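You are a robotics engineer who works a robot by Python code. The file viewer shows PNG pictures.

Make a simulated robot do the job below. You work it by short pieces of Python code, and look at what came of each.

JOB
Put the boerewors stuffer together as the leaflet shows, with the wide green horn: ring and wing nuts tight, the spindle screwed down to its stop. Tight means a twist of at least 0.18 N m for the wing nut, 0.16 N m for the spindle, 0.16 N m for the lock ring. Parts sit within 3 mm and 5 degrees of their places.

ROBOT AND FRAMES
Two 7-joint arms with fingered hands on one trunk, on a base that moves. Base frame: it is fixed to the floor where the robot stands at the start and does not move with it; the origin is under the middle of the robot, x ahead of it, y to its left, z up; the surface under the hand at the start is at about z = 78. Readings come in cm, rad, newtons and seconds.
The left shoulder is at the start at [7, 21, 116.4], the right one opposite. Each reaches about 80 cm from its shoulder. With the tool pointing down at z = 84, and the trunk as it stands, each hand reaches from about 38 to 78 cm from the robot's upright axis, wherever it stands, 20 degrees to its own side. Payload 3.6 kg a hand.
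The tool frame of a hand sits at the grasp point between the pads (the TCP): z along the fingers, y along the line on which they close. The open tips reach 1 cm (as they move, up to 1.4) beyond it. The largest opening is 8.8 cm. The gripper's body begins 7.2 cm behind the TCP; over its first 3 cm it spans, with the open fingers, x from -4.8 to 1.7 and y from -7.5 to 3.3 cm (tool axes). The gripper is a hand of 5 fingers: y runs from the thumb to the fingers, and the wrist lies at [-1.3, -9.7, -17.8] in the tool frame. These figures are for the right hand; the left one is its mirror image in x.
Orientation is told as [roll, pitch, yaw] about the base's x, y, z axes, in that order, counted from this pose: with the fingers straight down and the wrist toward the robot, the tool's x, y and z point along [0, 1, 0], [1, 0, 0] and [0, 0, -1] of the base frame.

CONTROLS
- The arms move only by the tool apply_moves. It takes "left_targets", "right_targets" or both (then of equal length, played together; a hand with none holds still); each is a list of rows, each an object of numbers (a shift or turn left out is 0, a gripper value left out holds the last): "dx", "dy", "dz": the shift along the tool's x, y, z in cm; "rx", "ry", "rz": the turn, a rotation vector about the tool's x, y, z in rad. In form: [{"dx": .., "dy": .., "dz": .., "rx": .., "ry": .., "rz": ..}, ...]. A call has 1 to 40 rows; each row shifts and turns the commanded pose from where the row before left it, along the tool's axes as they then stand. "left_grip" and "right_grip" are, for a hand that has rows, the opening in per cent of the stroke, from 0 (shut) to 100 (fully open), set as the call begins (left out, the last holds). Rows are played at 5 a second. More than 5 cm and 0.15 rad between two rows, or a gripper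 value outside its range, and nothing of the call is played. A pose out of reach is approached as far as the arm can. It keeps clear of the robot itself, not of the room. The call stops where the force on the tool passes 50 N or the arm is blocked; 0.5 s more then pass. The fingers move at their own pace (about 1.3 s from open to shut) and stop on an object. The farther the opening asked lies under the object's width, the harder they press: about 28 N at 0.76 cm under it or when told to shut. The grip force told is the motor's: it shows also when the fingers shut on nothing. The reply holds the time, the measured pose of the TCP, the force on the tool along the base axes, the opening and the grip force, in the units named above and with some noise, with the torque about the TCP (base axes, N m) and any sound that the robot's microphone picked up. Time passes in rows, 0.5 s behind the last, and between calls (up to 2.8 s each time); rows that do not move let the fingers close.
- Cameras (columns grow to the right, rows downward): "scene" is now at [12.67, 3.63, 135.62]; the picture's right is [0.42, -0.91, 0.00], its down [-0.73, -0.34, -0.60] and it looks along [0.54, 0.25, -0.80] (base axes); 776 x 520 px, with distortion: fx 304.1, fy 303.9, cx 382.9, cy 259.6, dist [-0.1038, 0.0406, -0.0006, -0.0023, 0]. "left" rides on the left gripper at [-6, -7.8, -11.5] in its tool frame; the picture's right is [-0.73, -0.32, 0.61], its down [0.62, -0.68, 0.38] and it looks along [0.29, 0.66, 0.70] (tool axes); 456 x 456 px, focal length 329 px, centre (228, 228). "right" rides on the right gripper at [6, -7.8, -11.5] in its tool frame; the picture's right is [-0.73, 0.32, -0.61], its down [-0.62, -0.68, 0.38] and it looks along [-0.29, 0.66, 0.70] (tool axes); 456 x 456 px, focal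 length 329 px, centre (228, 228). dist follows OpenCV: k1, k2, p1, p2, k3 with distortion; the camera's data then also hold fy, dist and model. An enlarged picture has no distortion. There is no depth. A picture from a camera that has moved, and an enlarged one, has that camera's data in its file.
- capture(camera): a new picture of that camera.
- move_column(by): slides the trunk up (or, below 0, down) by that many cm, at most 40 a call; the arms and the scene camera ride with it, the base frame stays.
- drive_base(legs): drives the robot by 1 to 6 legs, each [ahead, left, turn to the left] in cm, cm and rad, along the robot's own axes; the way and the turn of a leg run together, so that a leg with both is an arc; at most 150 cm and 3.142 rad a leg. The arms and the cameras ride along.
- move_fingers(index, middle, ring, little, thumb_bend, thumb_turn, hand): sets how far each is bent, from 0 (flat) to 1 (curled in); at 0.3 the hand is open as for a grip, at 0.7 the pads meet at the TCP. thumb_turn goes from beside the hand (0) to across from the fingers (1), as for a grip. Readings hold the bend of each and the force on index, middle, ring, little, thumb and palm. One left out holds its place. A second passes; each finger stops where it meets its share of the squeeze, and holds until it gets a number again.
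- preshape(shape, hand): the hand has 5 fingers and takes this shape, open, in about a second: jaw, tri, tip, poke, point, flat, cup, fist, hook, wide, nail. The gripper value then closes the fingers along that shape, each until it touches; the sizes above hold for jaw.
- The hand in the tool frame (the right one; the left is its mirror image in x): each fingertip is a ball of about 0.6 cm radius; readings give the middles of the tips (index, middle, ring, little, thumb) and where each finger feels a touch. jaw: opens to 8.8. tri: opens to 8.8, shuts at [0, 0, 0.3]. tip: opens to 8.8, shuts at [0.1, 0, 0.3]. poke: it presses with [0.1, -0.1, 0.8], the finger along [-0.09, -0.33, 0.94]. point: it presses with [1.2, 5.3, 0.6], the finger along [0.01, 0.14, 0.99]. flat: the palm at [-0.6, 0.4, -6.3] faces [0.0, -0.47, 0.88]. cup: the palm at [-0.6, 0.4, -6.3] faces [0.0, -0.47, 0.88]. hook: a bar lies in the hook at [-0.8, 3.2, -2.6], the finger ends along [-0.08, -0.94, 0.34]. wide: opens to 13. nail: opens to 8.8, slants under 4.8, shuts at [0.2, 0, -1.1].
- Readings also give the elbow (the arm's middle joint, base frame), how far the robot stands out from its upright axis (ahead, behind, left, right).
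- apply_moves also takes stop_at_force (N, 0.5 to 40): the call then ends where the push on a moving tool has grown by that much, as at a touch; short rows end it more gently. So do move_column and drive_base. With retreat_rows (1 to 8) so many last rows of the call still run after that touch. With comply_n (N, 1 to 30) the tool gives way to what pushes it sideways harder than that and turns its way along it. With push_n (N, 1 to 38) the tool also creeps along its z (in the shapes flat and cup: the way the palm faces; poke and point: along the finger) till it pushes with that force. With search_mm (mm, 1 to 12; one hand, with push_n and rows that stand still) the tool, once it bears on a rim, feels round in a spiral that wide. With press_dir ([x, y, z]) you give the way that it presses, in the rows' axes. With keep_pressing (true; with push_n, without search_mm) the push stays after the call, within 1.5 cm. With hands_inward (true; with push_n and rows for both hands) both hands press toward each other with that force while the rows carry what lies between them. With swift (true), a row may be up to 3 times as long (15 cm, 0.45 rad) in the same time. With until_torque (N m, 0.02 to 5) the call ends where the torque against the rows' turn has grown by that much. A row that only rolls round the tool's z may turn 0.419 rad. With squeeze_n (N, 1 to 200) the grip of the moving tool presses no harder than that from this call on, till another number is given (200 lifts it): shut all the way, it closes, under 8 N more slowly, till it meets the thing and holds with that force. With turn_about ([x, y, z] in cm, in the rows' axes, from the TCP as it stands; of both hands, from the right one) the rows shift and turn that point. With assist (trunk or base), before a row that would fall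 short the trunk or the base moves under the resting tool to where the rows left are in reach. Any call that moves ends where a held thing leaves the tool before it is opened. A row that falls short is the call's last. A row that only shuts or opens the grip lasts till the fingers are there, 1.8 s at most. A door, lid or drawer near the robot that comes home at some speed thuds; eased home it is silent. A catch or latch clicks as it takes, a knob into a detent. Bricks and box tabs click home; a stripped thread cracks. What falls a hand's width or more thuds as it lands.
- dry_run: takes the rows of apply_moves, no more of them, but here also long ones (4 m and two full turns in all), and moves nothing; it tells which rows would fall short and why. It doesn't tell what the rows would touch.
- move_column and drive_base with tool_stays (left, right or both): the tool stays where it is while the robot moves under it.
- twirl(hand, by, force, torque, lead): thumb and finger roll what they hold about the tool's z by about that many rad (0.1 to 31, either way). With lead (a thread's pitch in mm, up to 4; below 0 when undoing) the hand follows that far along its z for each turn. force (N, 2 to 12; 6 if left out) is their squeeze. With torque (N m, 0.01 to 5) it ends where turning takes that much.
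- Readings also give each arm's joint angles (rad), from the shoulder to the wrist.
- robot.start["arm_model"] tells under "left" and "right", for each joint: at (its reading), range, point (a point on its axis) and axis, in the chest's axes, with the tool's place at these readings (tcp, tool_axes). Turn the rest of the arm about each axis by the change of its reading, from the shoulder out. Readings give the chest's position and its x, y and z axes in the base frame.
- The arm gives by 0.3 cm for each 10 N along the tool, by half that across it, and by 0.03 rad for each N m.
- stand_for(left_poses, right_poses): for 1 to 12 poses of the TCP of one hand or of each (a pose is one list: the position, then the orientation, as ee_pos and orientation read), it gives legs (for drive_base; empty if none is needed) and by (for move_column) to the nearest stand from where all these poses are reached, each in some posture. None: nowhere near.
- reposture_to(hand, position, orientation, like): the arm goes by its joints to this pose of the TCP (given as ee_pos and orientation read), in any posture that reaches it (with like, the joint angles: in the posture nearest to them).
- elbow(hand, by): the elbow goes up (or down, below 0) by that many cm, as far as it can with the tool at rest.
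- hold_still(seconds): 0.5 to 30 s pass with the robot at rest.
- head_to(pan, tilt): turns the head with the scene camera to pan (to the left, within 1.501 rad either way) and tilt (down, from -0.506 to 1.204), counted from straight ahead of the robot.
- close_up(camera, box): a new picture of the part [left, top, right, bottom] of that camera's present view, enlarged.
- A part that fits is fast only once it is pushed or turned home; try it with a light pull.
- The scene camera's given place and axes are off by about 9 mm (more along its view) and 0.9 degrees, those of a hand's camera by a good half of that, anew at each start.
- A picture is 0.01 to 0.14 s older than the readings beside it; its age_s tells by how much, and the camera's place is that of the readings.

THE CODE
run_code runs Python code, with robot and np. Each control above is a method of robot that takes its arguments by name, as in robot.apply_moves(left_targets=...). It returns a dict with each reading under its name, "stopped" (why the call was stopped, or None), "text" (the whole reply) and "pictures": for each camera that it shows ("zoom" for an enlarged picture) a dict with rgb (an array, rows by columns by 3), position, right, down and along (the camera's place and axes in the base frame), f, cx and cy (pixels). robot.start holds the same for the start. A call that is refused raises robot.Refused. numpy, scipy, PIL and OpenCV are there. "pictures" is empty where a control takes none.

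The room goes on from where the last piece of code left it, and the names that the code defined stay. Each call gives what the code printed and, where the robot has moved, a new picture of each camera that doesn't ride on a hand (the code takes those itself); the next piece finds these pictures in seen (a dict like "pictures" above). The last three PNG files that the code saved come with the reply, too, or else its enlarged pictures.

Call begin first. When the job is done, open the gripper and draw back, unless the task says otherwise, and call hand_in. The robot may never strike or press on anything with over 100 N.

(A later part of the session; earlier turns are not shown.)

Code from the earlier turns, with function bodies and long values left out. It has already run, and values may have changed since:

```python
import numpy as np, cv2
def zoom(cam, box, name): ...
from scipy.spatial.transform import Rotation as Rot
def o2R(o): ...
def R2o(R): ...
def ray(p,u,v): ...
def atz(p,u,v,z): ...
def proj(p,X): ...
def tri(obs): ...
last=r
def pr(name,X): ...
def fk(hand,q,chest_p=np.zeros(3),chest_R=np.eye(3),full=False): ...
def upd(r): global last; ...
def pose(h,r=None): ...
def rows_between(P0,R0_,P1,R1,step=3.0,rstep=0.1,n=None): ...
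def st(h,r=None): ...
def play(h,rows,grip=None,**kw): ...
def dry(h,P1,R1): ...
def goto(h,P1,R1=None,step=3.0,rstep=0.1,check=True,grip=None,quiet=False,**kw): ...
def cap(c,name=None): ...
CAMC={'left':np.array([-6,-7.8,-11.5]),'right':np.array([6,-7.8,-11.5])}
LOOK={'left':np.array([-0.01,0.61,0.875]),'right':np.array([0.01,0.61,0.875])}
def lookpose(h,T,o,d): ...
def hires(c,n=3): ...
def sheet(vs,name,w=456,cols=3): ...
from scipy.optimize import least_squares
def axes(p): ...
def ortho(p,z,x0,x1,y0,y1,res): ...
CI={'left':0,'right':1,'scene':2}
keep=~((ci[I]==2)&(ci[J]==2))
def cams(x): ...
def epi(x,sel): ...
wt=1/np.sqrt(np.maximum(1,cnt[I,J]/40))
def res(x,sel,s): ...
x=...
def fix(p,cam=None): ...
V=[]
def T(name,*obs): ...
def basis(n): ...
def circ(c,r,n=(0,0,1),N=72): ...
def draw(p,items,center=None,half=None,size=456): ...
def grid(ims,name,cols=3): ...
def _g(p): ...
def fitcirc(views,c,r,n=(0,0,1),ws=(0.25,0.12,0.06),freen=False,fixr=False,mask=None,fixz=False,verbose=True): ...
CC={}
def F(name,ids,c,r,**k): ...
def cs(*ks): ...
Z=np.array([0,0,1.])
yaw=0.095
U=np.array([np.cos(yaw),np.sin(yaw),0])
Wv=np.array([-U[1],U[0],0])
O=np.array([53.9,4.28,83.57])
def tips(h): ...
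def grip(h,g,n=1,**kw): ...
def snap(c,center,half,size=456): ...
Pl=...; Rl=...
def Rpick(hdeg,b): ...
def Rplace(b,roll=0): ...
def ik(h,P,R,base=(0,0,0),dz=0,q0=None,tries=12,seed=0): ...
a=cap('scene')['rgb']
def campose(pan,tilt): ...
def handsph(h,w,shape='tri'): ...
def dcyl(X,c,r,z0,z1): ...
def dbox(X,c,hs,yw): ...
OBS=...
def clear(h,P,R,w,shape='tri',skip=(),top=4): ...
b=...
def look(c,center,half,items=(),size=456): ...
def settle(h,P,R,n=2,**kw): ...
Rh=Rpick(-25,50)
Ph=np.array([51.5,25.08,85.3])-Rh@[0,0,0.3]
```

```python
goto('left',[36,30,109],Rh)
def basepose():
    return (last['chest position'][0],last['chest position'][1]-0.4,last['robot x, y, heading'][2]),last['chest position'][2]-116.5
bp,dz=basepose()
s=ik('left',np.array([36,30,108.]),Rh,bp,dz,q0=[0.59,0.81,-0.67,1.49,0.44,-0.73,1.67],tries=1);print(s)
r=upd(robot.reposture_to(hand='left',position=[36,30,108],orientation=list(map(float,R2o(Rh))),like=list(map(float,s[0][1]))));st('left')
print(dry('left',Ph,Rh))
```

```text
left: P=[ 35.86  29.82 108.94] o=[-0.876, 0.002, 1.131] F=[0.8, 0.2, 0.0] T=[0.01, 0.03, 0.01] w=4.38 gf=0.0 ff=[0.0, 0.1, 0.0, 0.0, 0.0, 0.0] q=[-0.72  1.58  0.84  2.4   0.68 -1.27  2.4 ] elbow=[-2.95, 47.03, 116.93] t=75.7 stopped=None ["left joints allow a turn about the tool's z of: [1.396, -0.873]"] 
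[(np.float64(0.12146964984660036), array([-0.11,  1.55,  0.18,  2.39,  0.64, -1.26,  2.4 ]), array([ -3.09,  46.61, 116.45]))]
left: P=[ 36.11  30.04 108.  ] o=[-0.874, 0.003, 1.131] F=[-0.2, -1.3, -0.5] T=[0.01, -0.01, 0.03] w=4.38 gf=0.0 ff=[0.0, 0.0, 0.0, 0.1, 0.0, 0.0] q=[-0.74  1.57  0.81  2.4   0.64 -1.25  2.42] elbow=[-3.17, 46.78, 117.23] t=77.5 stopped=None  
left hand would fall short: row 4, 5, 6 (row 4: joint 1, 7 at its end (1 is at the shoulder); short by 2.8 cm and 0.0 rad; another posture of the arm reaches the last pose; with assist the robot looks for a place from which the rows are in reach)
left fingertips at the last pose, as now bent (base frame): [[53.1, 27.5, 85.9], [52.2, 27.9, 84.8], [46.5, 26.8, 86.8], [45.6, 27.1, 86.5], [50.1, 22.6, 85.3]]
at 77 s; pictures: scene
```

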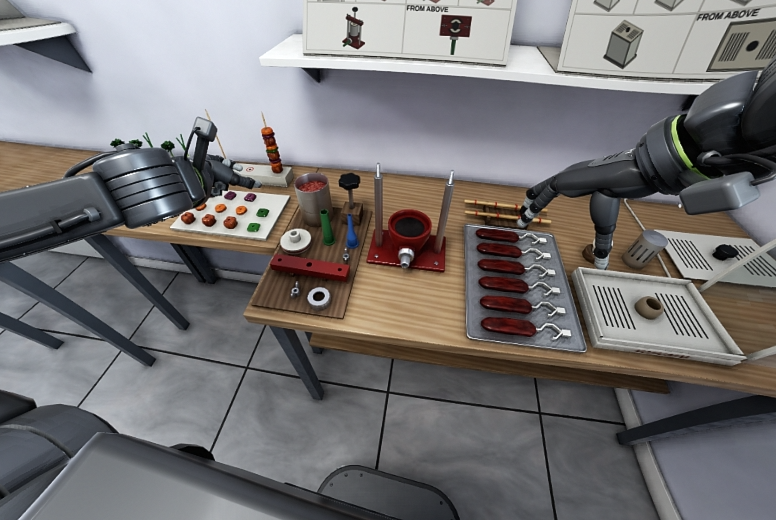

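```python
def repost(h,P,R,like):
    r=upd(robot.reposture_to(hand=h,position=list(map(float,P)),orientation=list(map(float,R2o(R))),like=list(map(float,like))));st(h);return r
Rt=Rpick(-35,50)
repost('left',[42,27,101],Rt,[0.7,1.0,-0.7,1.9,0.5,-1.0,1.7])
print(dry('left',Ph,Rh))
```

```text
left: P=[ 42.23  27.02 100.9 ] o=[-0.873, -0.001, 0.959] F=[0.2, -0.4, 0.7] T=[-0.02, 0.02, -0.01] w=4.38 gf=0.1 ff=[0.0, 0.0, 0.0, 0.0, 0.0, 0.1] q=[ 0.34  1.12 -0.3   2.18  0.46 -1.18  2.02] elbow=[1.1, 43.23, 103.98] t=79.5 stopped=None  
every row is in reach
left fingertips at the last pose, as now bent (base frame): [[52.9, 27.4, 86.0], [52.0, 27.8, 84.9], [46.4, 26.7, 86.9], [45.4, 27.0, 86.6], [50.0, 22.5, 85.5]]
at 80 s; pictures: scene
```

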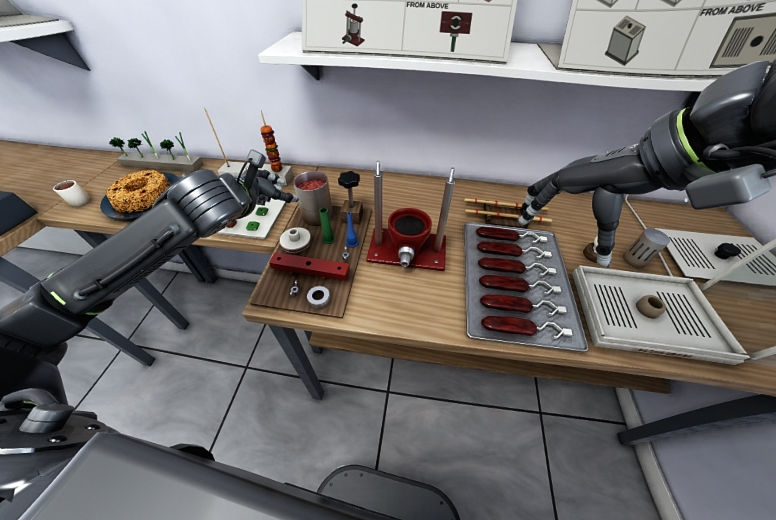

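```python
goto('left',Ph+[0,0,7],Rh)
settle('left',Ph+[0,0,7],Rh)
def viewpose(h,T,v,d,roll):
    v=np.array(v,float);v/=np.linalg.norm(v);l=LOOK[h]/np.linalg.norm(LOOK[h])
    xw=np.cross(Z,v);xw/=np.linalg.norm(xw)   # tool x to the left of the view when roll=0
    xt=np.array([1.,0,0]);xt-=l*(xt@l);xt/=np.linalg.norm(xt)
    R=np.stack([xw,np.cross(v,xw),v],1)@np.stack([xt,np.cross(l,xt),l],1).T
    R=Rot.from_rotvec(v*roll).as_matrix()@R
    return np.array(T)-R@(CAMC[h]+d*l),R
for roll in (-0.5,0,0.5,1.0):
    P,R=viewpose('right',(44,5,84),(0.2,0.85,-0.5),42,roll)
    print(roll,P,R2o(R),clear('right',P,R,8.8,'jaw',top=2),[(round(m,2),q,e) for m,q,e in ik('right',P,R,bp,dz,tries=4)[:2]]);print('  ',dry('right',P,R).split('\n')[0])
Pl,Rl=pose('left')
tp=[(Pl+Rl@np.array(t))[None] for t in last['left_fingertips']]
a,_=look('left',[51.5,25.08,86],7,cs('green top','green flange')+tp,600);b,_=look('scene',[51.5,25.08,88],9,cs('green top','green flange')+tp,600)
grid([a,b],'a.png',2)
```

```text
left: P=[51.29 25.14 92.7 ] o=[-0.873, 0.002, 1.133] F=[-0.7, -0.5, 0.2] T=[0.01, 0.0, -0.01] w=4.38 gf=0.1 ff=[0.0, 0.1, 0.0, 0.0, 0.1, 0.0] q=[ 0.53  0.72 -0.53  1.77  0.09 -1.18  2.04] elbow=[8.18, 35.37, 96.71] t=81.2 stopped=None ["left joints allow a turn about the tool's z of: [6.283, -0.349]"] 
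err [-0.35 -0.02 -0.01] [-0.  0.  0.]
-0.5 [ 44.04 -18.7  100.41] [-0.46 -0.35  1.77] [('postR', 12.67, 10), ('tray', 16.74, 20)] [(np.float64(0.56), array([ 1.39,  0.92, -1.44,  1.53, -0.76,  0.85,  1.53]), array([ 14.66, -48.75, 113.3 ])), (np.float64(0.07), array([-1.08,  2.42,  0.65,  1.53,  0.29,  0.72,  0.82]), array([ 16.44, -45.05, 126.  ]))]
   right hand would fall short: row 2, 3, 4, 5, 6, 7 (row 2: joint 7 at its end (1 is at the shoulder); short by 2.5 cm and 0.14 rad; another posture of the arm reaches the last pose; with assist the robot looks for a place from which the rows are in reach)
0 [ 44.35 -20.28  97.84] [-0.01 -0.44  1.33] [('postR', 13.24, 11), ('tray', 13.73, 20)] [(np.float64(0.56), array([ 1.4 ,  0.9 , -1.52,  1.41, -0.65,  0.86,  1.87]), array([ 15.09, -48.31, 113.05])), (np.float64(0.05), array([ 1.98,  0.7 , -2.51,  1.42, -2.8 , -0.78, -1.91]), array([ 17.52, -44.51, 124.27]))]
   right hand would fall short: row 1, 2, 3, 4, 5 (row 1: joint 7 at its end (1 is at the shoulder); short by 0.4 cm and 0.017 rad; another posture of the arm reaches the last pose; with assist the robot looks for a place from which the rows are in reach)
0.5 [ 43.2  -21.5   95.31] [ 0.45 -0.35  0.9 ] [('tray', 11.66, 20), ('table', 14.66, 20)] [(np.float64(0.59), array([ 1.42,  0.91, -1.66,  1.38, -0.52,  0.82,  2.21]), array([ 14.76, -48.63, 113.17])), (np.float64(0.0), array([-1.15,  2.55,  0.4 ,  1.38,  0.65,  0.86,  1.48]), array([ 18.81, -42.46, 124.8 ]))]
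   right hand would fall short: row 2, 3, 4, 5 (row 2: joint 6, 7 at its end (1 is at the shoulder); short by 2.0 cm and 0.052 rad; another posture of the arm reaches the last pose; with assist the robot looks for a place from which the rows are in reach)
1.0 [ 40.88 -22.06  93.43] [ 0.82 -0.1   0.57] [('tray', 10.37, 15), ('table', 13.37, 15)] [(np.float64(0.47), array([ 1.5 ,  0.95, -1.9 ,  1.43, -0.33,  0.74,  2.53]), array([ 13.96, -49.49, 114.39])), (np.float64(0.27), array([ 1.23,  0.97, -1.48,  1.43, -0.66,  0.82,  2.74]), array([ 12.72, -49.78, 110.34]))]
   right hand would fall short: row 4, 5, 6 (row 4: joint 6, 7 at its end (1 is at the shoulder); short by 1.1 cm and 0.035 rad; another posture of the arm reaches the last pose; with assist the robot looks for a place from which the rows are in reach)
at 82 s; pictures: scene, a.png
```

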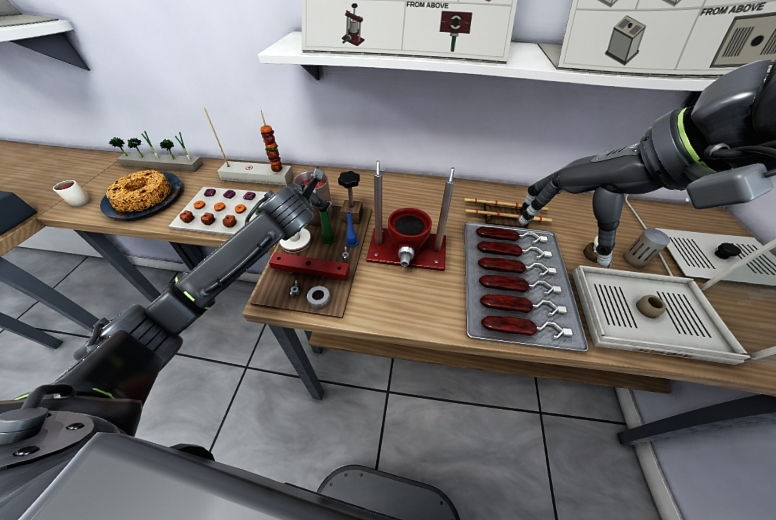

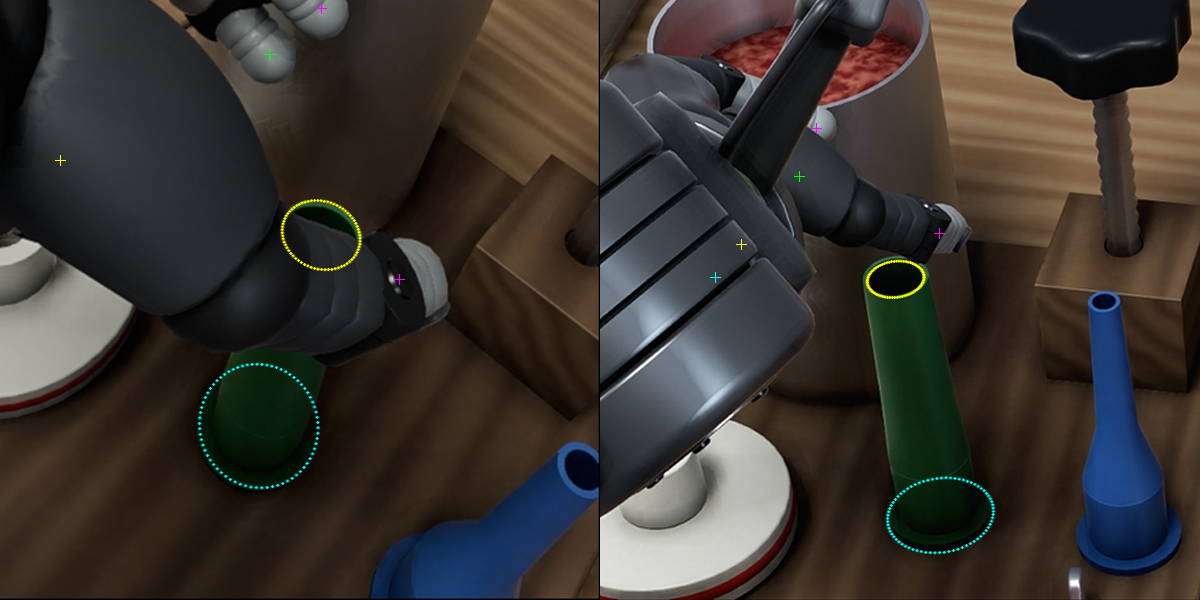

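```python
np.set_printoptions(precision=3)
print('target',Ph+[0,0,7])
for i in range(3):
    upd(robot.hold_still(seconds=0.5));print(last['left_ee_pos'],last['left_orientation'],last['chest position'])
for i in range(3):
    play('left',[{}]);print('zero',last['left_ee_pos'],last['left_orientation'],last['chest position'])
def shift(h,d,n=1,pad=0,**kw):
    P0,Rc=pose(h);return play(h,rows_between(P0,Rc,P0+np.array(d,float),Rc,n=n)+[{}]*pad,**kw)
for d in ([.2,0,0],[-.2,0,0],[.2,0,0],[0,0,.2],[0,0,-.2]):
    shift('left',d);print(d,last['left_ee_pos'],last['left_orientation'],last['chest position'])
    upd(robot.hold_still(seconds=0.5));print('   ',last['left_ee_pos'])
np.set_printoptions(precision=2)
```

```text
target [51.292 25.177 92.493]
[50.92, 25.15, 92.49] [-0.871, 0.003, 1.136] [-12.7, -4.97, 116.28]
[50.93, 25.15, 92.49] [-0.871, 0.003, 1.136] [-12.7, -4.97, 116.28]
[50.93, 25.15, 92.49] [-0.871, 0.003, 1.136] [-12.7, -4.97, 116.28]
zero [50.93, 25.15, 92.49] [-0.871, 0.003, 1.136] [-12.7, -4.97, 116.28]
zero [50.93, 25.15, 92.49] [-0.871, 0.003, 1.136] [-12.7, -4.97, 116.28]
zero [50.93, 25.15, 92.49] [-0.871, 0.003, 1.136] [-12.7, -4.97, 116.28]
[0.2, 0, 0] [51.32, 25.15, 92.38] [-0.871, 0.003, 1.136] [-12.7, -4.97, 116.28]
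    [51.33, 25.15, 92.38]
[-0.2, 0, 0] [51.1, 25.23, 92.49] [-0.872, 0.002, 1.137] [-12.71, -4.97, 116.28]
    [51.1, 25.23, 92.48]
[0.2, 0, 0] [51.21, 25.22, 92.5] [-0.871, 0.001, 1.138] [-12.7, -4.97, 116.28]
    [51.22, 25.21, 92.51]
[0, 0, 0.2] [51.15, 25.17, 92.69] [-0.871, 0.001, 1.138] [-12.7, -4.97, 116.28]
    [51.15, 25.17, 92.7]
[0, 0, -0.2] [51.25, 25.19, 92.48] [-0.871, 0.001, 1.138] [-12.7, -4.97, 116.28]
    [51.25, 25.18, 92.46]
at 90 s; pictures: scene
```

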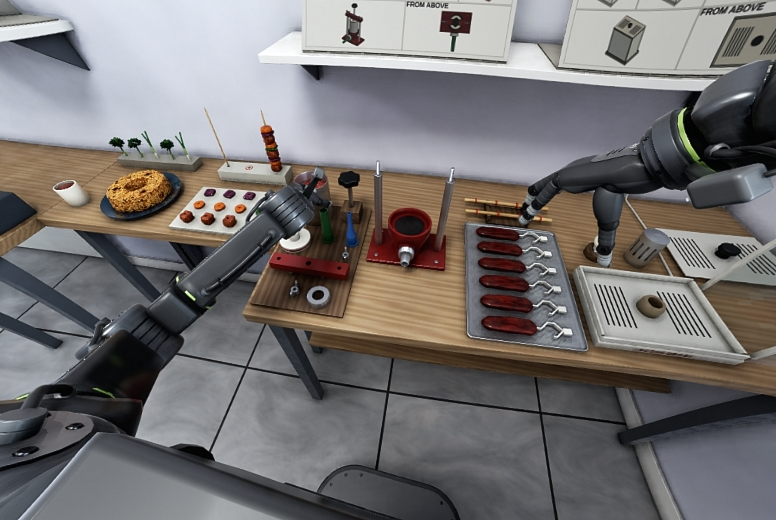

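```python
def res2(x,sel):
    e=epi(x,sel)/0.0004
    e=np.sign(e)*np.sqrt(np.log1p(e*e))*wt[sel]
    c=x[:18].reshape(3,6)/np.array([[.5]*3+[.007]*3]*2+[[.8]*3+[.012]*3])
    v=x[18:].reshape(-1,6)/np.array([.08]*3+[.0015]*3)
    return np.concatenate([e,c.ravel(),v.ravel()])
sel=keep&(np.abs(epi(x,slice(None)))<0.002)
o=least_squares(res2,x,args=(sel,),x_scale=np.tile([1,1,1,.02,.02,.02],16));x2=o.x
np.set_printoptions(precision=4);print(np.median(np.abs(epi(x2,sel))));print(x2[:18].reshape(3,6)-x[:18].reshape(3,6));print(np.sqrt(np.diag(np.linalg.inv(o.jac.T@o.jac)))[:18].reshape(3,6));print(x2[18:].reshape(-1,6).std(0));np.set_printoptions(precision=2)
A2,C2=cams(x2);V2=[]
for k,p in enumerate(V):
    q=dict(p);q['position']=C2[k];q['right'],q['down'],q['along']=A2[k].T;V2.append(q)
for nm,ids in (('green top',[0,1,2,3,4,5,8,9,10,11]),('cup floor',[1,2,6,7,8,9,10,14]),('postL',[1,2,3,6,7,8,9,10,11,14]),('ring in',[0,4,11,13])):
    print(nm,CC[nm][0],end=' -> ');fitcirc([V2[i] for i in ids],*CC[nm],ws=(0.12,0.06))
```

```text
0.00015564909824332735
[[ 0.0995 -0.0398  0.0662 -0.0005 -0.0005 -0.0005]
 [-0.0682  0.0601  0.093   0.001  -0.     -0.0003]
 [ 0.073   0.0747  0.1383  0.0007 -0.001  -0.0006]]
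[[0.1046 0.08   0.1508 0.0015 0.0013 0.0016]
 [0.1005 0.0807 0.153  0.0015 0.0014 0.0016]
 [0.1244 0.1286 0.2342 0.002  0.0021 0.0021]]
[0.0496 0.0558 0.0672 0.001  0.0008 0.0016]
green top [51.49 25.09 88.81] -> c [51.44 25.05 88.79] dia 1.67 n [ 0. -0.  1.] res 0.007 904
cup floor [53.9   4.28 86.5 ] -> c [53.86  4.29 86.49] dia 7.19 n [ 0. -0.  1.] res 0.009 691
postL [ 53.15  11.78 100.14] -> c [ 53.1   11.76 100.09] dia 1.81 n [-0.  0.  1.] res 0.016 823
ring in [33.16 20.31 80.67] -> c [33.16 20.27 80.65] dia 2.70 n [-0. -0.  1.] res 0.010 320
at 90 s; pictures: none, as the robot has not moved
```

```python
CAL={k:x2[:18].reshape(3,6)[i].copy() for k,i in CI.items()};V=V2
D0=np.array([-0.04,-0.02,-0.02])
CC={k:(c+D0,r_,n) for k,(c,r_,n) in CC.items()};O=O+np.array([-0.04,0.0,-0.02])
print('dryer corners',atz(campose(-1.5,.8),1050-776,240,78),atz(campose(-1.5,.8),985-776,240,78))
EST={h:pose(h) for h in ('left','right')}
def blend(h,P,R,g):
    Pm,Rm=pose(h)
    if np.linalg.norm(Pm-P)>0.6 or Rot.from_matrix(Rm@R.T).magnitude()>0.03: g=1
    EST[h]=(P+g*(Pm-P),Rot.from_rotvec(g*Rot.from_matrix(Rm@R.T).as_rotvec()).as_matrix()@R)
def reset(h): EST[h]=pose(h)
def integ(P,R,rows,about=None):
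    a=np.zeros(3) if about is None else np.array(about,float)
    Q=P+R@a
    for w in rows:
        Q=Q+R@np.array([w.get(k,0) for k in ('dx','dy','dz')]);R=R@Rot.from_rotvec([w.get(k,0) for k in ('rx','ry','rz')]).as_matrix()
    return Q-R@a,R
def play(h,rows,grip=None,**kw):
    r=None
    for i in range(0,len(rows),40):
        a={h+'_targets':rows[i:i+40]}
        if grip is not None and i==0: a[h+'_grip']=float(grip)
        r=upd(robot.apply_moves(**a,**kw))
        P,R=integ(*EST[h],rows[i:i+40],kw.get('turn_about'))
        dist=np.linalg.norm(P-EST[h][0])
        if r['stopped'] or 'push_n' in kw or 'comply_n' in kw: reset(h)
        elif any(any(abs(v)>1e-9 for v in w.values()) for w in rows[i:i+40]): blend(h,P,R,0.3 if dist<8 else 0.5)
        if r['stopped']: break
    return r
def goto(h,P1,R1=None,step=3.0,rstep=0.1,check=True,grip=None,quiet=False,pad=1,**kw):
    P0,Rc=EST[h]; P1=np.array(P1,float)
    if R1 is None: R1=Rc
    if check:
        t=dry(h,P1,R1)
        if not t.startswith('every row'):
            print('DRY:',t); raise RuntimeError('not in reach')
    r=play(h,rows_between(P0,Rc,P1,R1,step,rstep)+[{}]*pad,grip,**kw)
    if not quiet: st(h);print('   est err',EST[h][0]-P1)
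    return r
def shift(h,d,step=1.0,pad=1,**kw):
    P0,Rc=EST[h];return play(h,rows_between(P0,Rc,P0+np.array(d,float),Rc,step=step)+[{}]*pad,**kw)
def repost(h,P,R,like):
    r=upd(robot.reposture_to(hand=h,position=list(map(float,P)),orientation=list(map(float,R2o(R))),like=list(map(float,like))));reset(h);st(h);return r
Pv,Rv=viewpose('right',(44,5,84),(0.2,0.85,-0.5),42,0)
repost('right',[32,-24,112],Rv,[1.4,1.1,-1.5,1.9,-0.65,0.86,1.87])
goto('right',Pv,Rv)
cap('right','a.png');
```

```text
dryer corners [ 41.71 -69.8   78.  ] [ 61.21 -68.55  78.  ]
right: P=[ 31.97 -23.99 112.03] o=[-0.006, -0.445, 1.332] F=[0.7, -0.3, 0.8] T=[-0.01, -0.02, 0.02] w=8.76 gf=0.1 ff=[0.0, 0.0, 0.0, 0.0, 0.1, 0.0] q=[ 1.71  1.32 -1.47  1.95 -0.69  0.95  2.27] elbow=[4.65, -54.84, 117.76] t=95.6 stopped=None  
right: P=[ 44.28 -20.34  97.78] o=[-0.003, -0.438, 1.338] F=[1.2, -0.2, 0.2] T=[0.0, 0.01, 0.01] w=8.76 gf=0.0 ff=[0.1, 0.1, 0.0, 0.0, 0.1, 0.0] q=[ 1.4   0.92 -1.51  1.44 -0.67  0.87  1.9 ] elbow=[14.8, -48.52, 112.95] t=97.6 stopped=None ["right joints allow a turn about the tool's z of: [0.698, -0.698]"] 
   est err [-0.03 -0.03 -0.03]
at 98 s; pictures: scene, a.png
```

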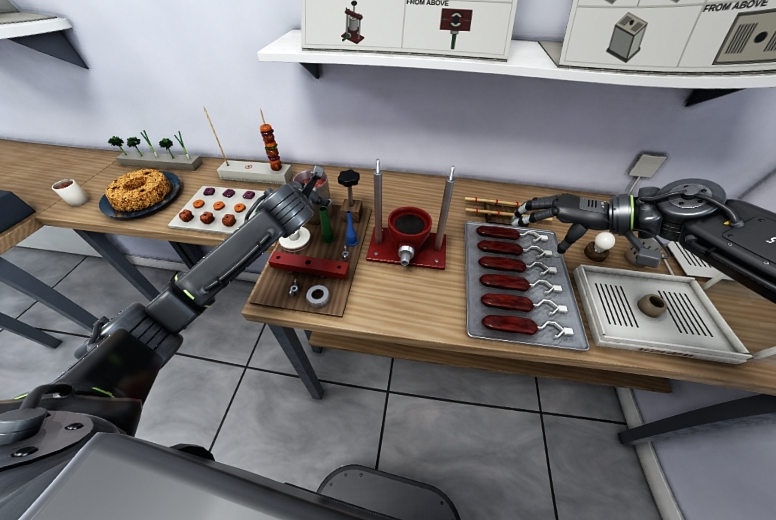

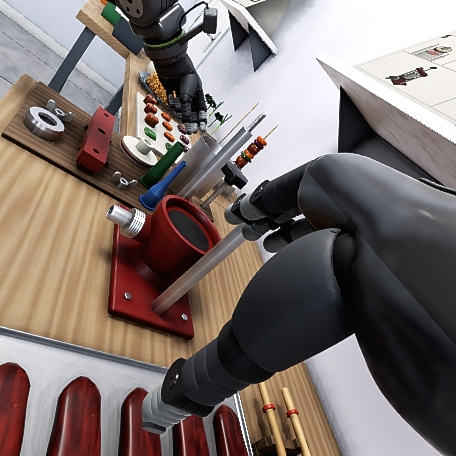

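```python
def draw(p,items,center,half,size=456,up=(0,0,1)):
    im=p['rgb'];center=np.array(center,float)
    u=proj(p,center)[0];d=np.dot(center-p['position'],p['along']);h=half*p['f']/d;s=size/(2*h)
    w=proj(p,center+0.1*np.array(up))[0]-u
    ang=np.arctan2(w[0],-w[1]) if np.linalg.norm(w)>0.02*p['f']/d else 0
    Q=s*np.array([[np.cos(ang),np.sin(ang)],[-np.sin(ang),np.cos(ang)]])
    t=size/2-Q@u
    M=np.hstack([Q,(t+Q@[.5,.5]-.5)[:,None]])
    out=cv2.warpAffine(im,M,(size,size),flags=cv2.INTER_CUBIC)
    for k,X in enumerate(items):
        q=proj(p,X)@Q.T+t-0.5
        col=[(255,255,0),(0,255,255),(255,0,255),(0,255,0)][k%4]
        if len(q)>8:
            for a in q: cv2.circle(out,tuple(int(v) for v in np.round(a*16)),12,col,-1,cv2.LINE_AA,4)
        elif len(q)==1: cv2.drawMarker(out,tuple(int(v) for v in np.round(q[0])),col,cv2.MARKER_CROSS,10)
        else: cv2.polylines(out,[np.round(q*16).astype(np.int32)],True,col,1,cv2.LINE_AA,4)
    p['_M']=(Q,t)
    return out
def unM(p,u,v):
    Q,t=p['_M'];return tuple(np.linalg.solve(Q,np.array([u,v],float)-t))
SN={}
def look(c,center,half,items=(),size=456,**k):
    try:
        s=snap(c,np.array(center,float),half*(1.0 if c=='scene' else 1.2));SN[c]=s
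        return draw(s,list(items),center,half,size,**k)
    except robot.Refused as e:
        return cv2.resize(cap(c)['rgb'],(size,size))
def looks(center,half,items=(),cams=('left','right','scene'),size=520,name='a.png'):
    grid([look(c,center,half,items,size) for c in cams],name,len(cams))
def tippts(h):
    P,R=EST[h];return [(P+R@np.array(t))[None] for t in last[h+'_fingertips']]
GH=CC['green top'][0].copy()
Ph=np.array([GH[0],GH[1],85.3])-Rh@[0,0,0.3]
goto('left',Ph,Rh,step=1.0,stop_at_force=4);tips('left')
looks([GH[0],GH[1],85],6,cs('green top','green flange')+tippts('left'))
```

```text
left: P=[51.27 25.07 85.44] o=[-0.872, 0.0, 1.137] F=[-0.1, 0.3, -1.0] T=[0.0, 0.03, 0.03] w=4.38 gf=0.0 ff=[0.0, 0.1, 0.0, 0.1, 0.0, 0.0] q=[ 0.45  0.67 -0.57  1.64 -0.04 -1.02  2.13] elbow=[6.88, 34.36, 94.86] t=100.9 stopped=None ["left joints allow a turn about the tool's z of: [6.109, -1.396]"] 
   est err [ 0.01 -0.03 -0.02]
tri 4.38 [0.5, 0.5, 0.95, 0.96, 0.51, 1.0] [[-0.78, 2.8, 0.26], [0.71, 2.79, 0.31], [2.03, -0.59, -4.61], [3.02, -0.69, -5.2], [0.05, -2.86, 0.1]]
at 101 s; pictures: scene, a.png
```

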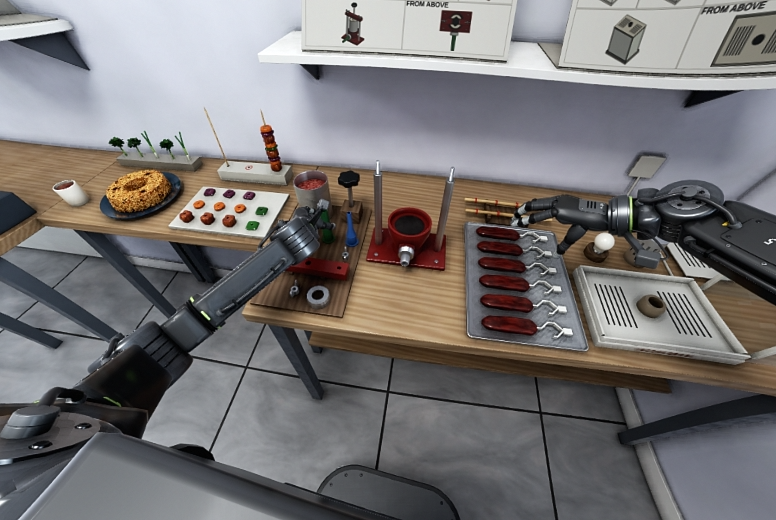

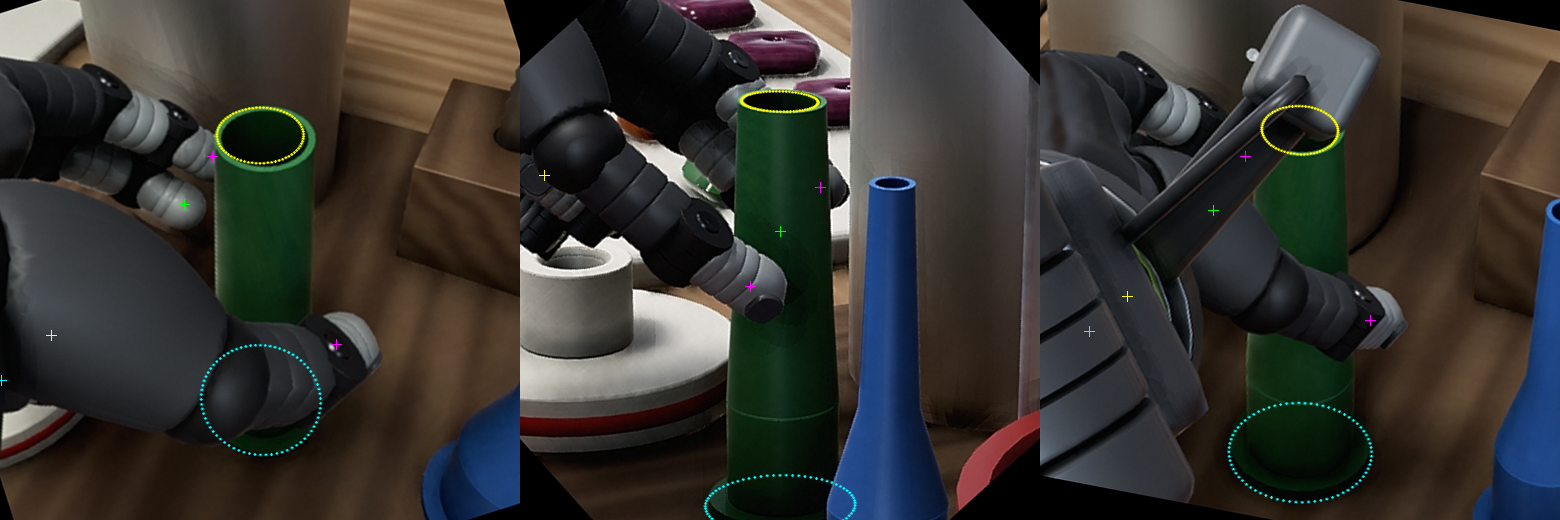

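```python
play('left',[{}]*6,grip=0,squeeze_n=7);st('left');tips('left')
play('left',[{}]*3,grip=0,squeeze_n=12);st('left');tips('left')
looks([GH[0],GH[1],85],6,cs('green top','green flange')+tippts('left'))
```

```text
left: P=[51.26 25.07 85.45] o=[-0.873, -0.001, 1.136] F=[1.1, -0.7, -0.1] T=[0.03, 0.02, 0.02] w=1.61 gf=6.9 ff=[2.9, 3.7, 0.1, 0.0, 6.6, 0.0] q=[ 0.45  0.67 -0.57  1.64 -0.04 -1.02  2.13] elbow=[6.88, 34.36, 94.86] t=103.4 stopped=None ["left joints allow a turn about the tool's z of: [6.109, -1.396]"] {'left_mean force': [0.01, 0.07, 0.28], 'left_touch': [[-0.75, 0.98, 0.3], [0.68, 0.82, 0.47], None, None, [-0.07, -1.16, 0.29]]}
tri 1.61 [0.64, 0.65, 1.0, 1.0, 0.61, 1.0] [[-0.81, 1.3, 0.34], [0.83, 1.23, 0.34], [2.14, -0.66, -5.39], [3.09, -0.59, -5.8], [-0.07, -1.61, 0.19]]
left: P=[51.26 25.07 85.47] o=[-0.873, -0.001, 1.136] F=[0.9, -0.8, 0.4] T=[0.06, -0.06, 0.03] w=1.63 gf=12.7 ff=[5.5, 6.5, 0.0, 0.0, 11.4, 0.0] q=[ 0.45  0.67 -0.57  1.64 -0.04 -1.02  2.13] elbow=[6.88, 34.36, 94.86] t=104.1 stopped=None ["left joints allow a turn about the tool's z of: [6.109, -1.396]"] {'left_mean force': [0.19, 0.04, 0.85], 'left_touch': [[-0.58, 0.91, 0.34], [0.68, 0.9, 0.52], None, None, [-0.1, -1.17, 0.3]]}
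tri 1.63 [0.64, 0.65, 1.0, 1.0, 0.61, 1.0] [[-0.69, 1.32, 0.34], [0.83, 1.23, 0.34], [2.05, -0.35, -5.57], [3.06, -0.55, -5.92], [0.04, -1.6, 0.19]]
at 104 s; pictures: scene, a.png
```

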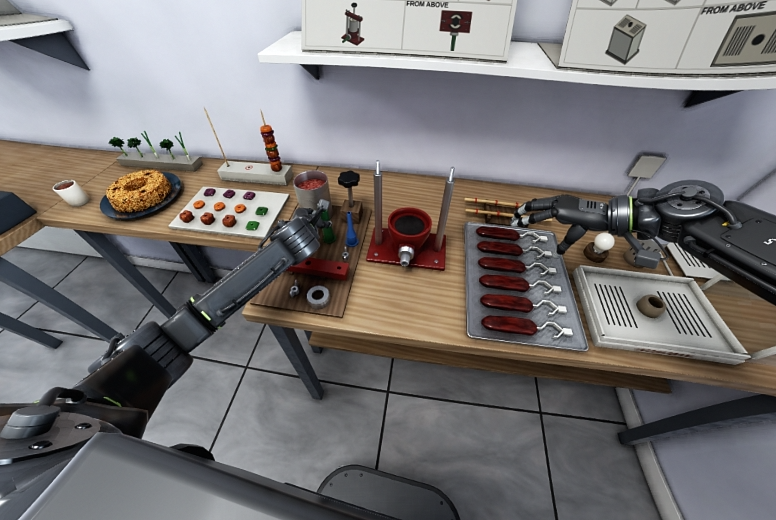

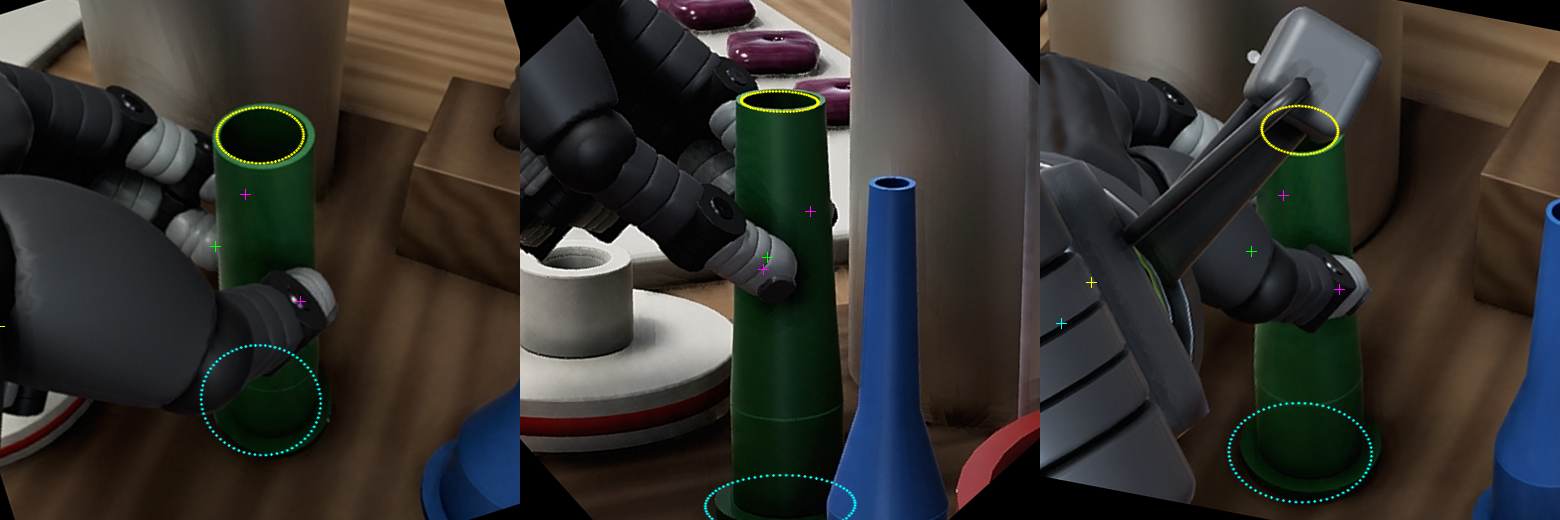

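```python
goto('left',Ph+[0,0,8],Rh,step=1.5)
goto('left',[42,22,97],Rh,step=2)
Rp=Rplace(50,0)
def hornP(s,R=None):  # TCP position for flange at distance s from the stuffer centre
    R=Rp if R is None else R
    return O-U*(s+6.5)-R@[0,0,0.3]
goto('left',hornP(12.5)+[0,3,9],Rp,step=2,rstep=0.08)
goto('left',hornP(12.5),Rp,step=1.5,stop_at_force=5)
tips('left')
spout=[circ(O-U*s,r,U) for s,r in [(9.65,0.85),(7.2,1.8)]]
horn=[circ(O-U*s,r,U) for s,r in [(12.5,1.72),(22.5,1.0)]]
looks(O-U*14.5,9,spout+horn,size=600)
```

```text
left: P=[51.23 25.   93.36] o=[-0.873, 0.001, 1.136] F=[0.0, 0.2, -0.3] T=[0.0, -0.02, -0.02] w=1.52 gf=12.2 ff=[4.6, 6.3, 0.0, 0.1, 10.6, 0.1] q=[ 0.56  0.73 -0.55  1.78  0.1  -1.2   2.05] elbow=[8.95, 35.29, 97.57] t=105.9 stopped=None ["left joints allow a turn about the tool's z of: [6.283, -0.349]"] {'left_touch': [[-0.67, 0.91, 0.2], [0.68, 0.77, 0.55], None, None, [0.02, -1.22, 0.32]]}
   est err [-0.01 -0.08 -0.07]
left: P=[41.96 22.17 97.07] o=[-0.875, -0.002, 1.129] F=[0.0, 0.4, -0.2] T=[-0.01, -0.01, 0.03] w=1.52 gf=12.2 ff=[4.7, 6.2, 0.0, 0.0, 10.6, 0.1] q=[ 0.78  1.1  -0.98  2.21  0.22 -1.41  2.47] elbow=[6.2, 42.39, 106.03] t=107.9 stopped=None ["left joints allow a turn about the tool's z of: [1.571, 0.0]"] {'left_touch': [[-0.6, 0.92, 0.17], [0.66, 0.78, 0.45], None, None, [-0.01, -1.18, 0.25]]}
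   est err [-0.02  0.09  0.03]
left: P=[34.99  6.23 92.96] o=[0.667, -0.085, -1.389] F=[-1.1, 0.7, -0.1] T=[0.01, 0.0, 0.02] w=0.02 gf=1.7 ff=[0.1, 0.1, 0.0, 0.0, 0.0, 0.0] q=[ 1.45  1.04 -1.8   2.27  0.52 -0.61  0.15] elbow=[11.33, 41.2, 113.99] t=115.4 stopped=stopped in row 36 (left hand): the held thing left the tool; the commanded pose is now the measured one ["left joints allow a turn about the tool's z of: [3.665, -1.222]", 'stopped in row 36 (left hand): the held thing left the tool; the commanded pose is now the measured one'] 
   est err [0.24 0.77 0.18]
left: P=[34.8   2.6  83.86] o=[0.701, 0.0, -1.473] F=[-1.1, -0.4, 0.2] T=[-0.01, -0.02, 0.04] w=0.02 gf=12.4 ff=[0.0, 0.1, 0.0, 0.0, 0.0, 0.1] q=[ 1.21  0.85 -1.8   2.1   0.25 -0.63  0.17] elbow=[14.77, 37.08, 108.32] t=120.6 stopped=None ["left joints allow a turn about the tool's z of: [3.142, -2.443]"] 
   est err [0.02 0.07 0.04]
tri 0.02 [0.7, 0.72, 1.0, 1.0, 0.7, 1.0] [[-0.78, 0.3, 0.3], [0.6, -0.02, 0.23], [2.08, -0.38, -5.54], [3.14, -0.48, -5.89], [-0.11, -0.24, 0.12]]
at 121 s; pictures: scene, a.png
```

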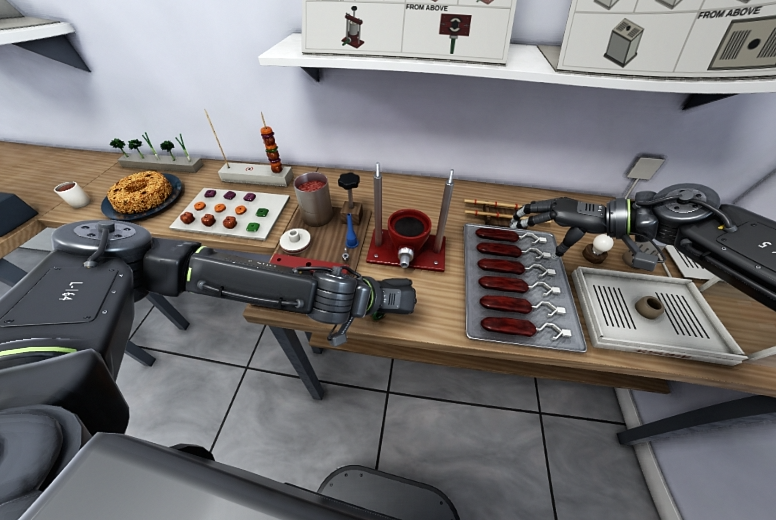

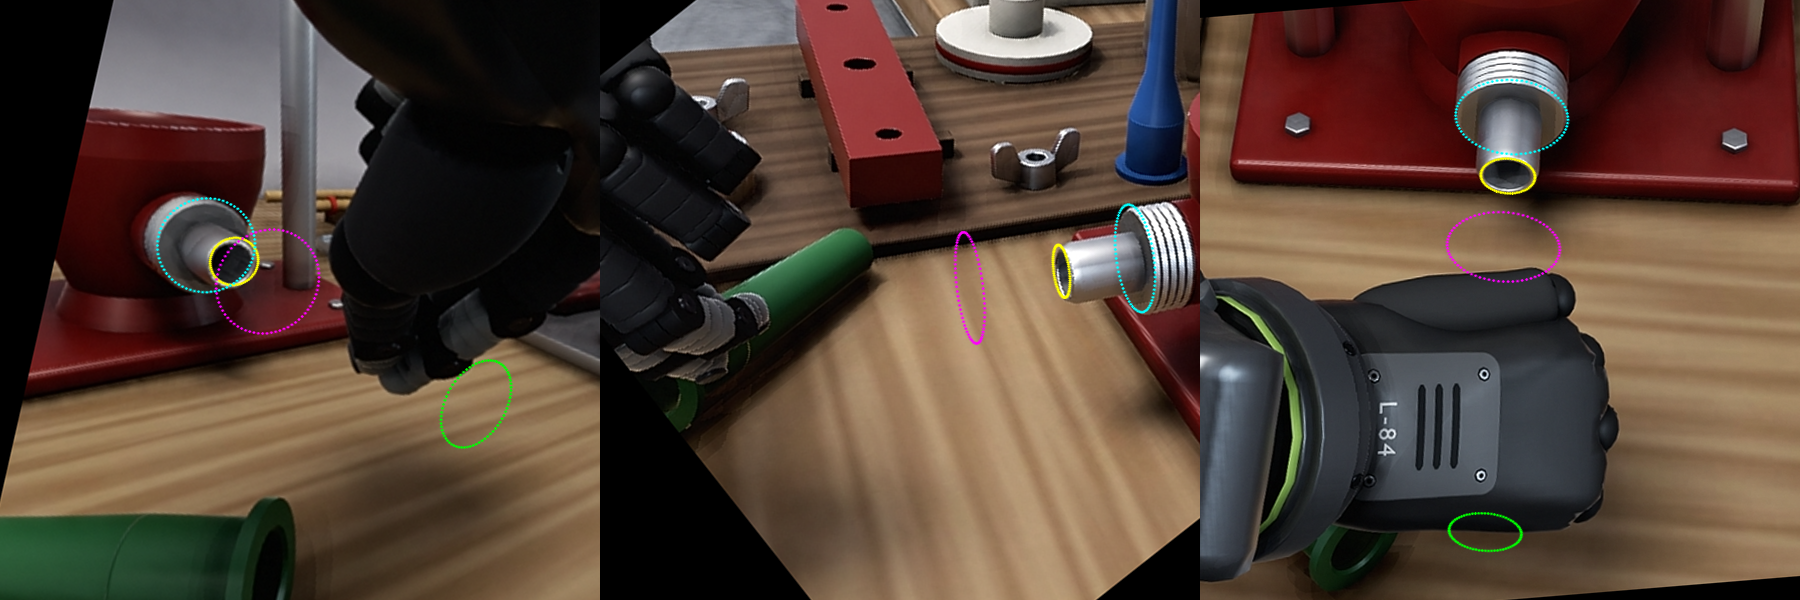

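```python
_goto=goto
def goto(h,*a,allow_stop=False,**k):
    r=_goto(h,*a,**k)
    if r['stopped'] and not allow_stop: raise RuntimeError('stopped: '+r['stopped'])
    return r
goto('left',[33,14,100],o2R([0,0.45,-1.0]),step=2,grip=60)
looks([36,10,79.5],9,size=600)
```

```text
left: P=[ 32.98  13.83 100.02] o=[0.001, 0.45, -1.005] F=[0.5, -0.5, 0.5] T=[0.0, -0.02, -0.01] w=5.22 gf=0.0 ff=[0.1, 0.1, 0.0, 0.1, 0.0, 0.1] q=[ 1.89  0.88 -1.86  1.91  1.75 -1.27 -0.02] elbow=[14.91, 38.03, 122.52] t=123.4 stopped=None ["left joints allow a turn about the tool's z of: [1.047, -1.745]"] 
   est err [-0.01 -0.09  0.01]
at 123 s; pictures: scene, a.png
```

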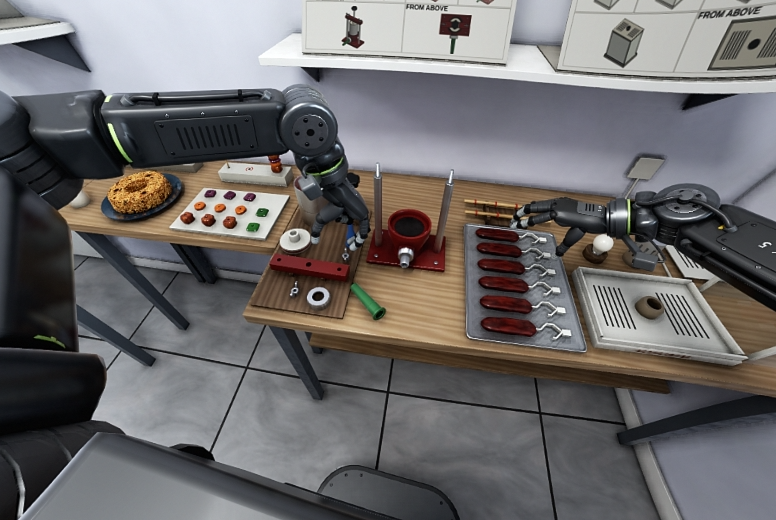

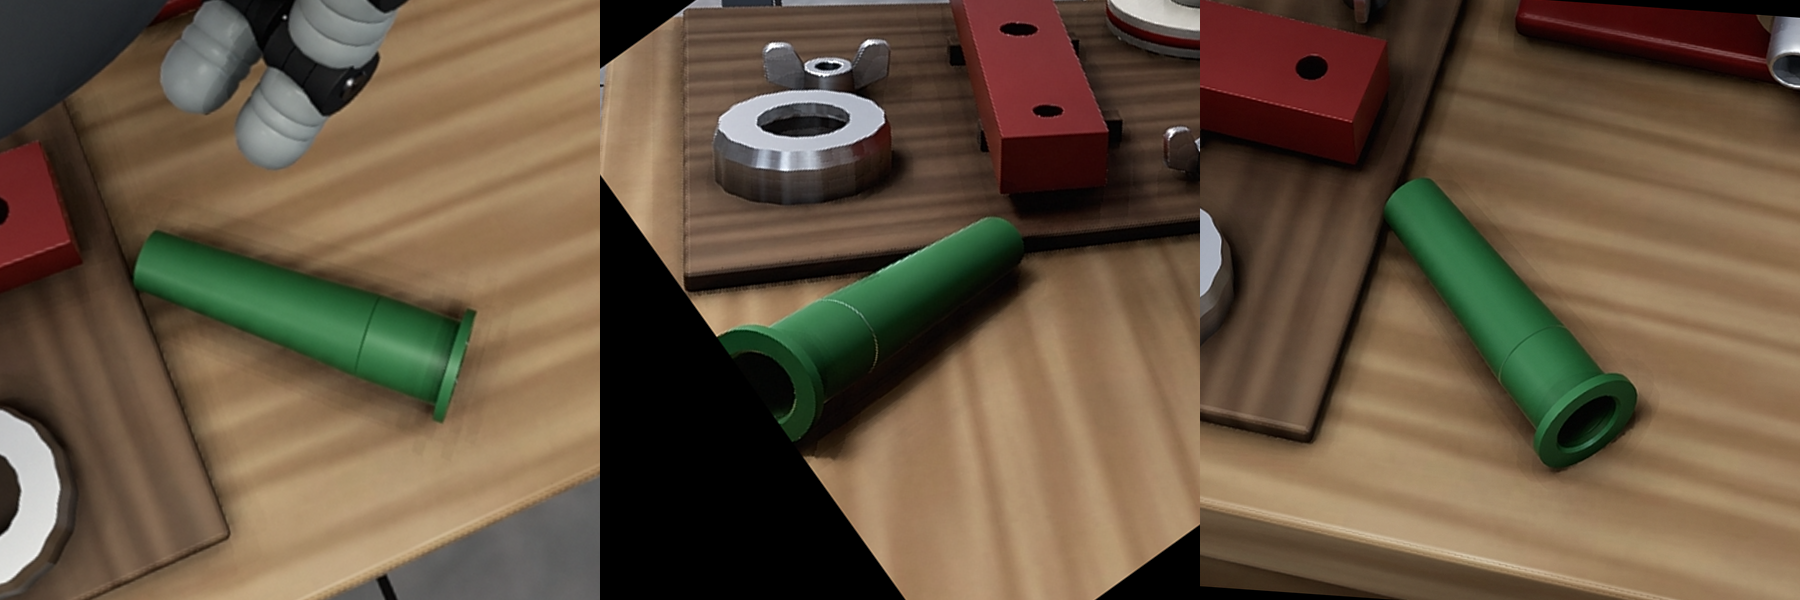

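```python
L_,R_,S_=SN['left'],SN['right'],SN['scene']
tipc,e=tri([(L_,*unM(L_,146,260)),(R_,*unM(R_,1001-600,236)),(S_,*unM(S_,1408-1200,199))]);print(tipc,e)
flc,e=tri([(L_,*unM(L_,459,367)),(S_,*unM(S_,1588-1200,424))]);print(flc,e,np.linalg.norm(flc-tipc))
f_=(flc-tipc)/np.linalg.norm(flc-tipc);print(f_,np.degrees(np.arctan2(f_[1],f_[0])))
def hornmodel(fl,f): return [circ(fl,1.72,f),circ(fl-10*f,1.0,f),circ(fl-2.7*f,1.3,f)]
grid([draw(p,hornmodel(flc,f_),(flc+tipc)/2,7,600) for p in (L_,R_,S_)],'a.png')
def Raxis(f,sgn,roll=0):  # tool x = sgn*f, tool z as near down as possible, then rolled about f
    x_=sgn*np.array(f)/np.linalg.norm(f);z=-Z+x_*x_[2];z/=np.linalg.norm(z)
    return Rot.from_rotvec(np.array(f)*np.radians(roll)).as_matrix()@np.stack([x_,np.cross(z,x_),z],1)
bp,dz=basepose()
for h in ('left','right'):
    R=Raxis(f_,-1);P=flc-f_*5
    print(h,'pick',R2o(R),clear(h,P,R,4.4,skip=('green','table')),[(round(m,2),q,e) for m,q,e in ik(h,P,R,bp,dz,tries=5)[:2]])
    for roll in (0,-20,-40):
        R=Raxis(U,-1,roll);P=O-U*12.2
        print('  place',roll,R2o(R),clear(h,P,R,4.4,skip=('green',),top=2),[(round(m,2),q,e) for m,q,e in ik(h,P,R,bp,dz,tries=5)[:2]])
```

```text
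[38.87 14.11 79.05] [np.float64(0.10657019380809526), np.float64(0.10243937946589382), np.float64(0.026286509578189673)]
[32.72  6.18 79.63] [np.float64(0.049674056478341055), np.float64(0.049674056478352706)] 10.053569343995811
[-0.61 -0.79  0.06] -127.80289107144182
left pick [-0.06 -0.   -0.66] [('board', 1.82, 10), ('bar', 2.27, 17), ('nutB', 6.82, 16), ('plate', 7.27, 16)] [(np.float64(0.66), array([ 1.19,  0.94, -1.74,  1.85,  0.9 , -0.58,  0.57]), array([ 13.  ,  38.95, 108.83])), (np.float64(0.0), array([ 0.25,  0.53, -0.4 ,  1.85, -2.39,  1.22,  3.  ]), array([ 3.67, 30.35, 91.35]))]
  place 0 [0.   0.   1.67] [('postR', 2.24, 32), ('table', 4.55, 10)] [(np.float64(0.0), array([ 1.71, -0.16, -2.54,  1.06,  1.98, -1.41,  2.67]), array([ 24.25,   9.37, 118.85]))]
  place -20 [0.   0.35 1.67] [('postR', 3.08, 32), ('table', 3.69, 0)] [(np.float64(0.18), array([ 1.71,  0.17, -2.28,  1.31,  1.79, -1.23,  2.71]), array([ 24.78,  18.79, 119.34]))]
  place -40 [-0.    0.7   1.67] [('table', 2.9, 0), ('postL', 4.79, 32)] [(np.float64(0.34), array([ 1.58,  0.46, -2.03,  1.45,  1.67, -1.07,  2.63]), array([ 22.9 ,  27.08, 115.97]))]
right pick [-0.06 -0.   -0.66] [('board', 1.82, 10), ('bar', 6.01, 12), ('plate', 7.57, 1), ('nutA', 8.74, 32)] []
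  place 0 [0.   0.   1.67] [('cup', 2.7, 17), ('table', 4.55, 10)] [(np.float64(0.5), array([ 1.33,  0.1 , -1.69,  0.96, -1.12,  0.91,  2.1 ]), array([ 23.95, -26.38, 109.05]))]
  place -20 [0.   0.35 1.67] [('cup', 2.8, 17), ('table', 3.69, 0)] [(np.float64(0.3), array([ 1.42, -0.1 , -1.84,  0.8 , -1.28,  1.08,  2.31]), array([ 23.91, -20.22, 111.54]))]
  place -40 [-0.    0.7   1.67] [('table', 2.9, 0), ('cup', 3.04, 17)] []
at 123 s; pictures: a.png
```

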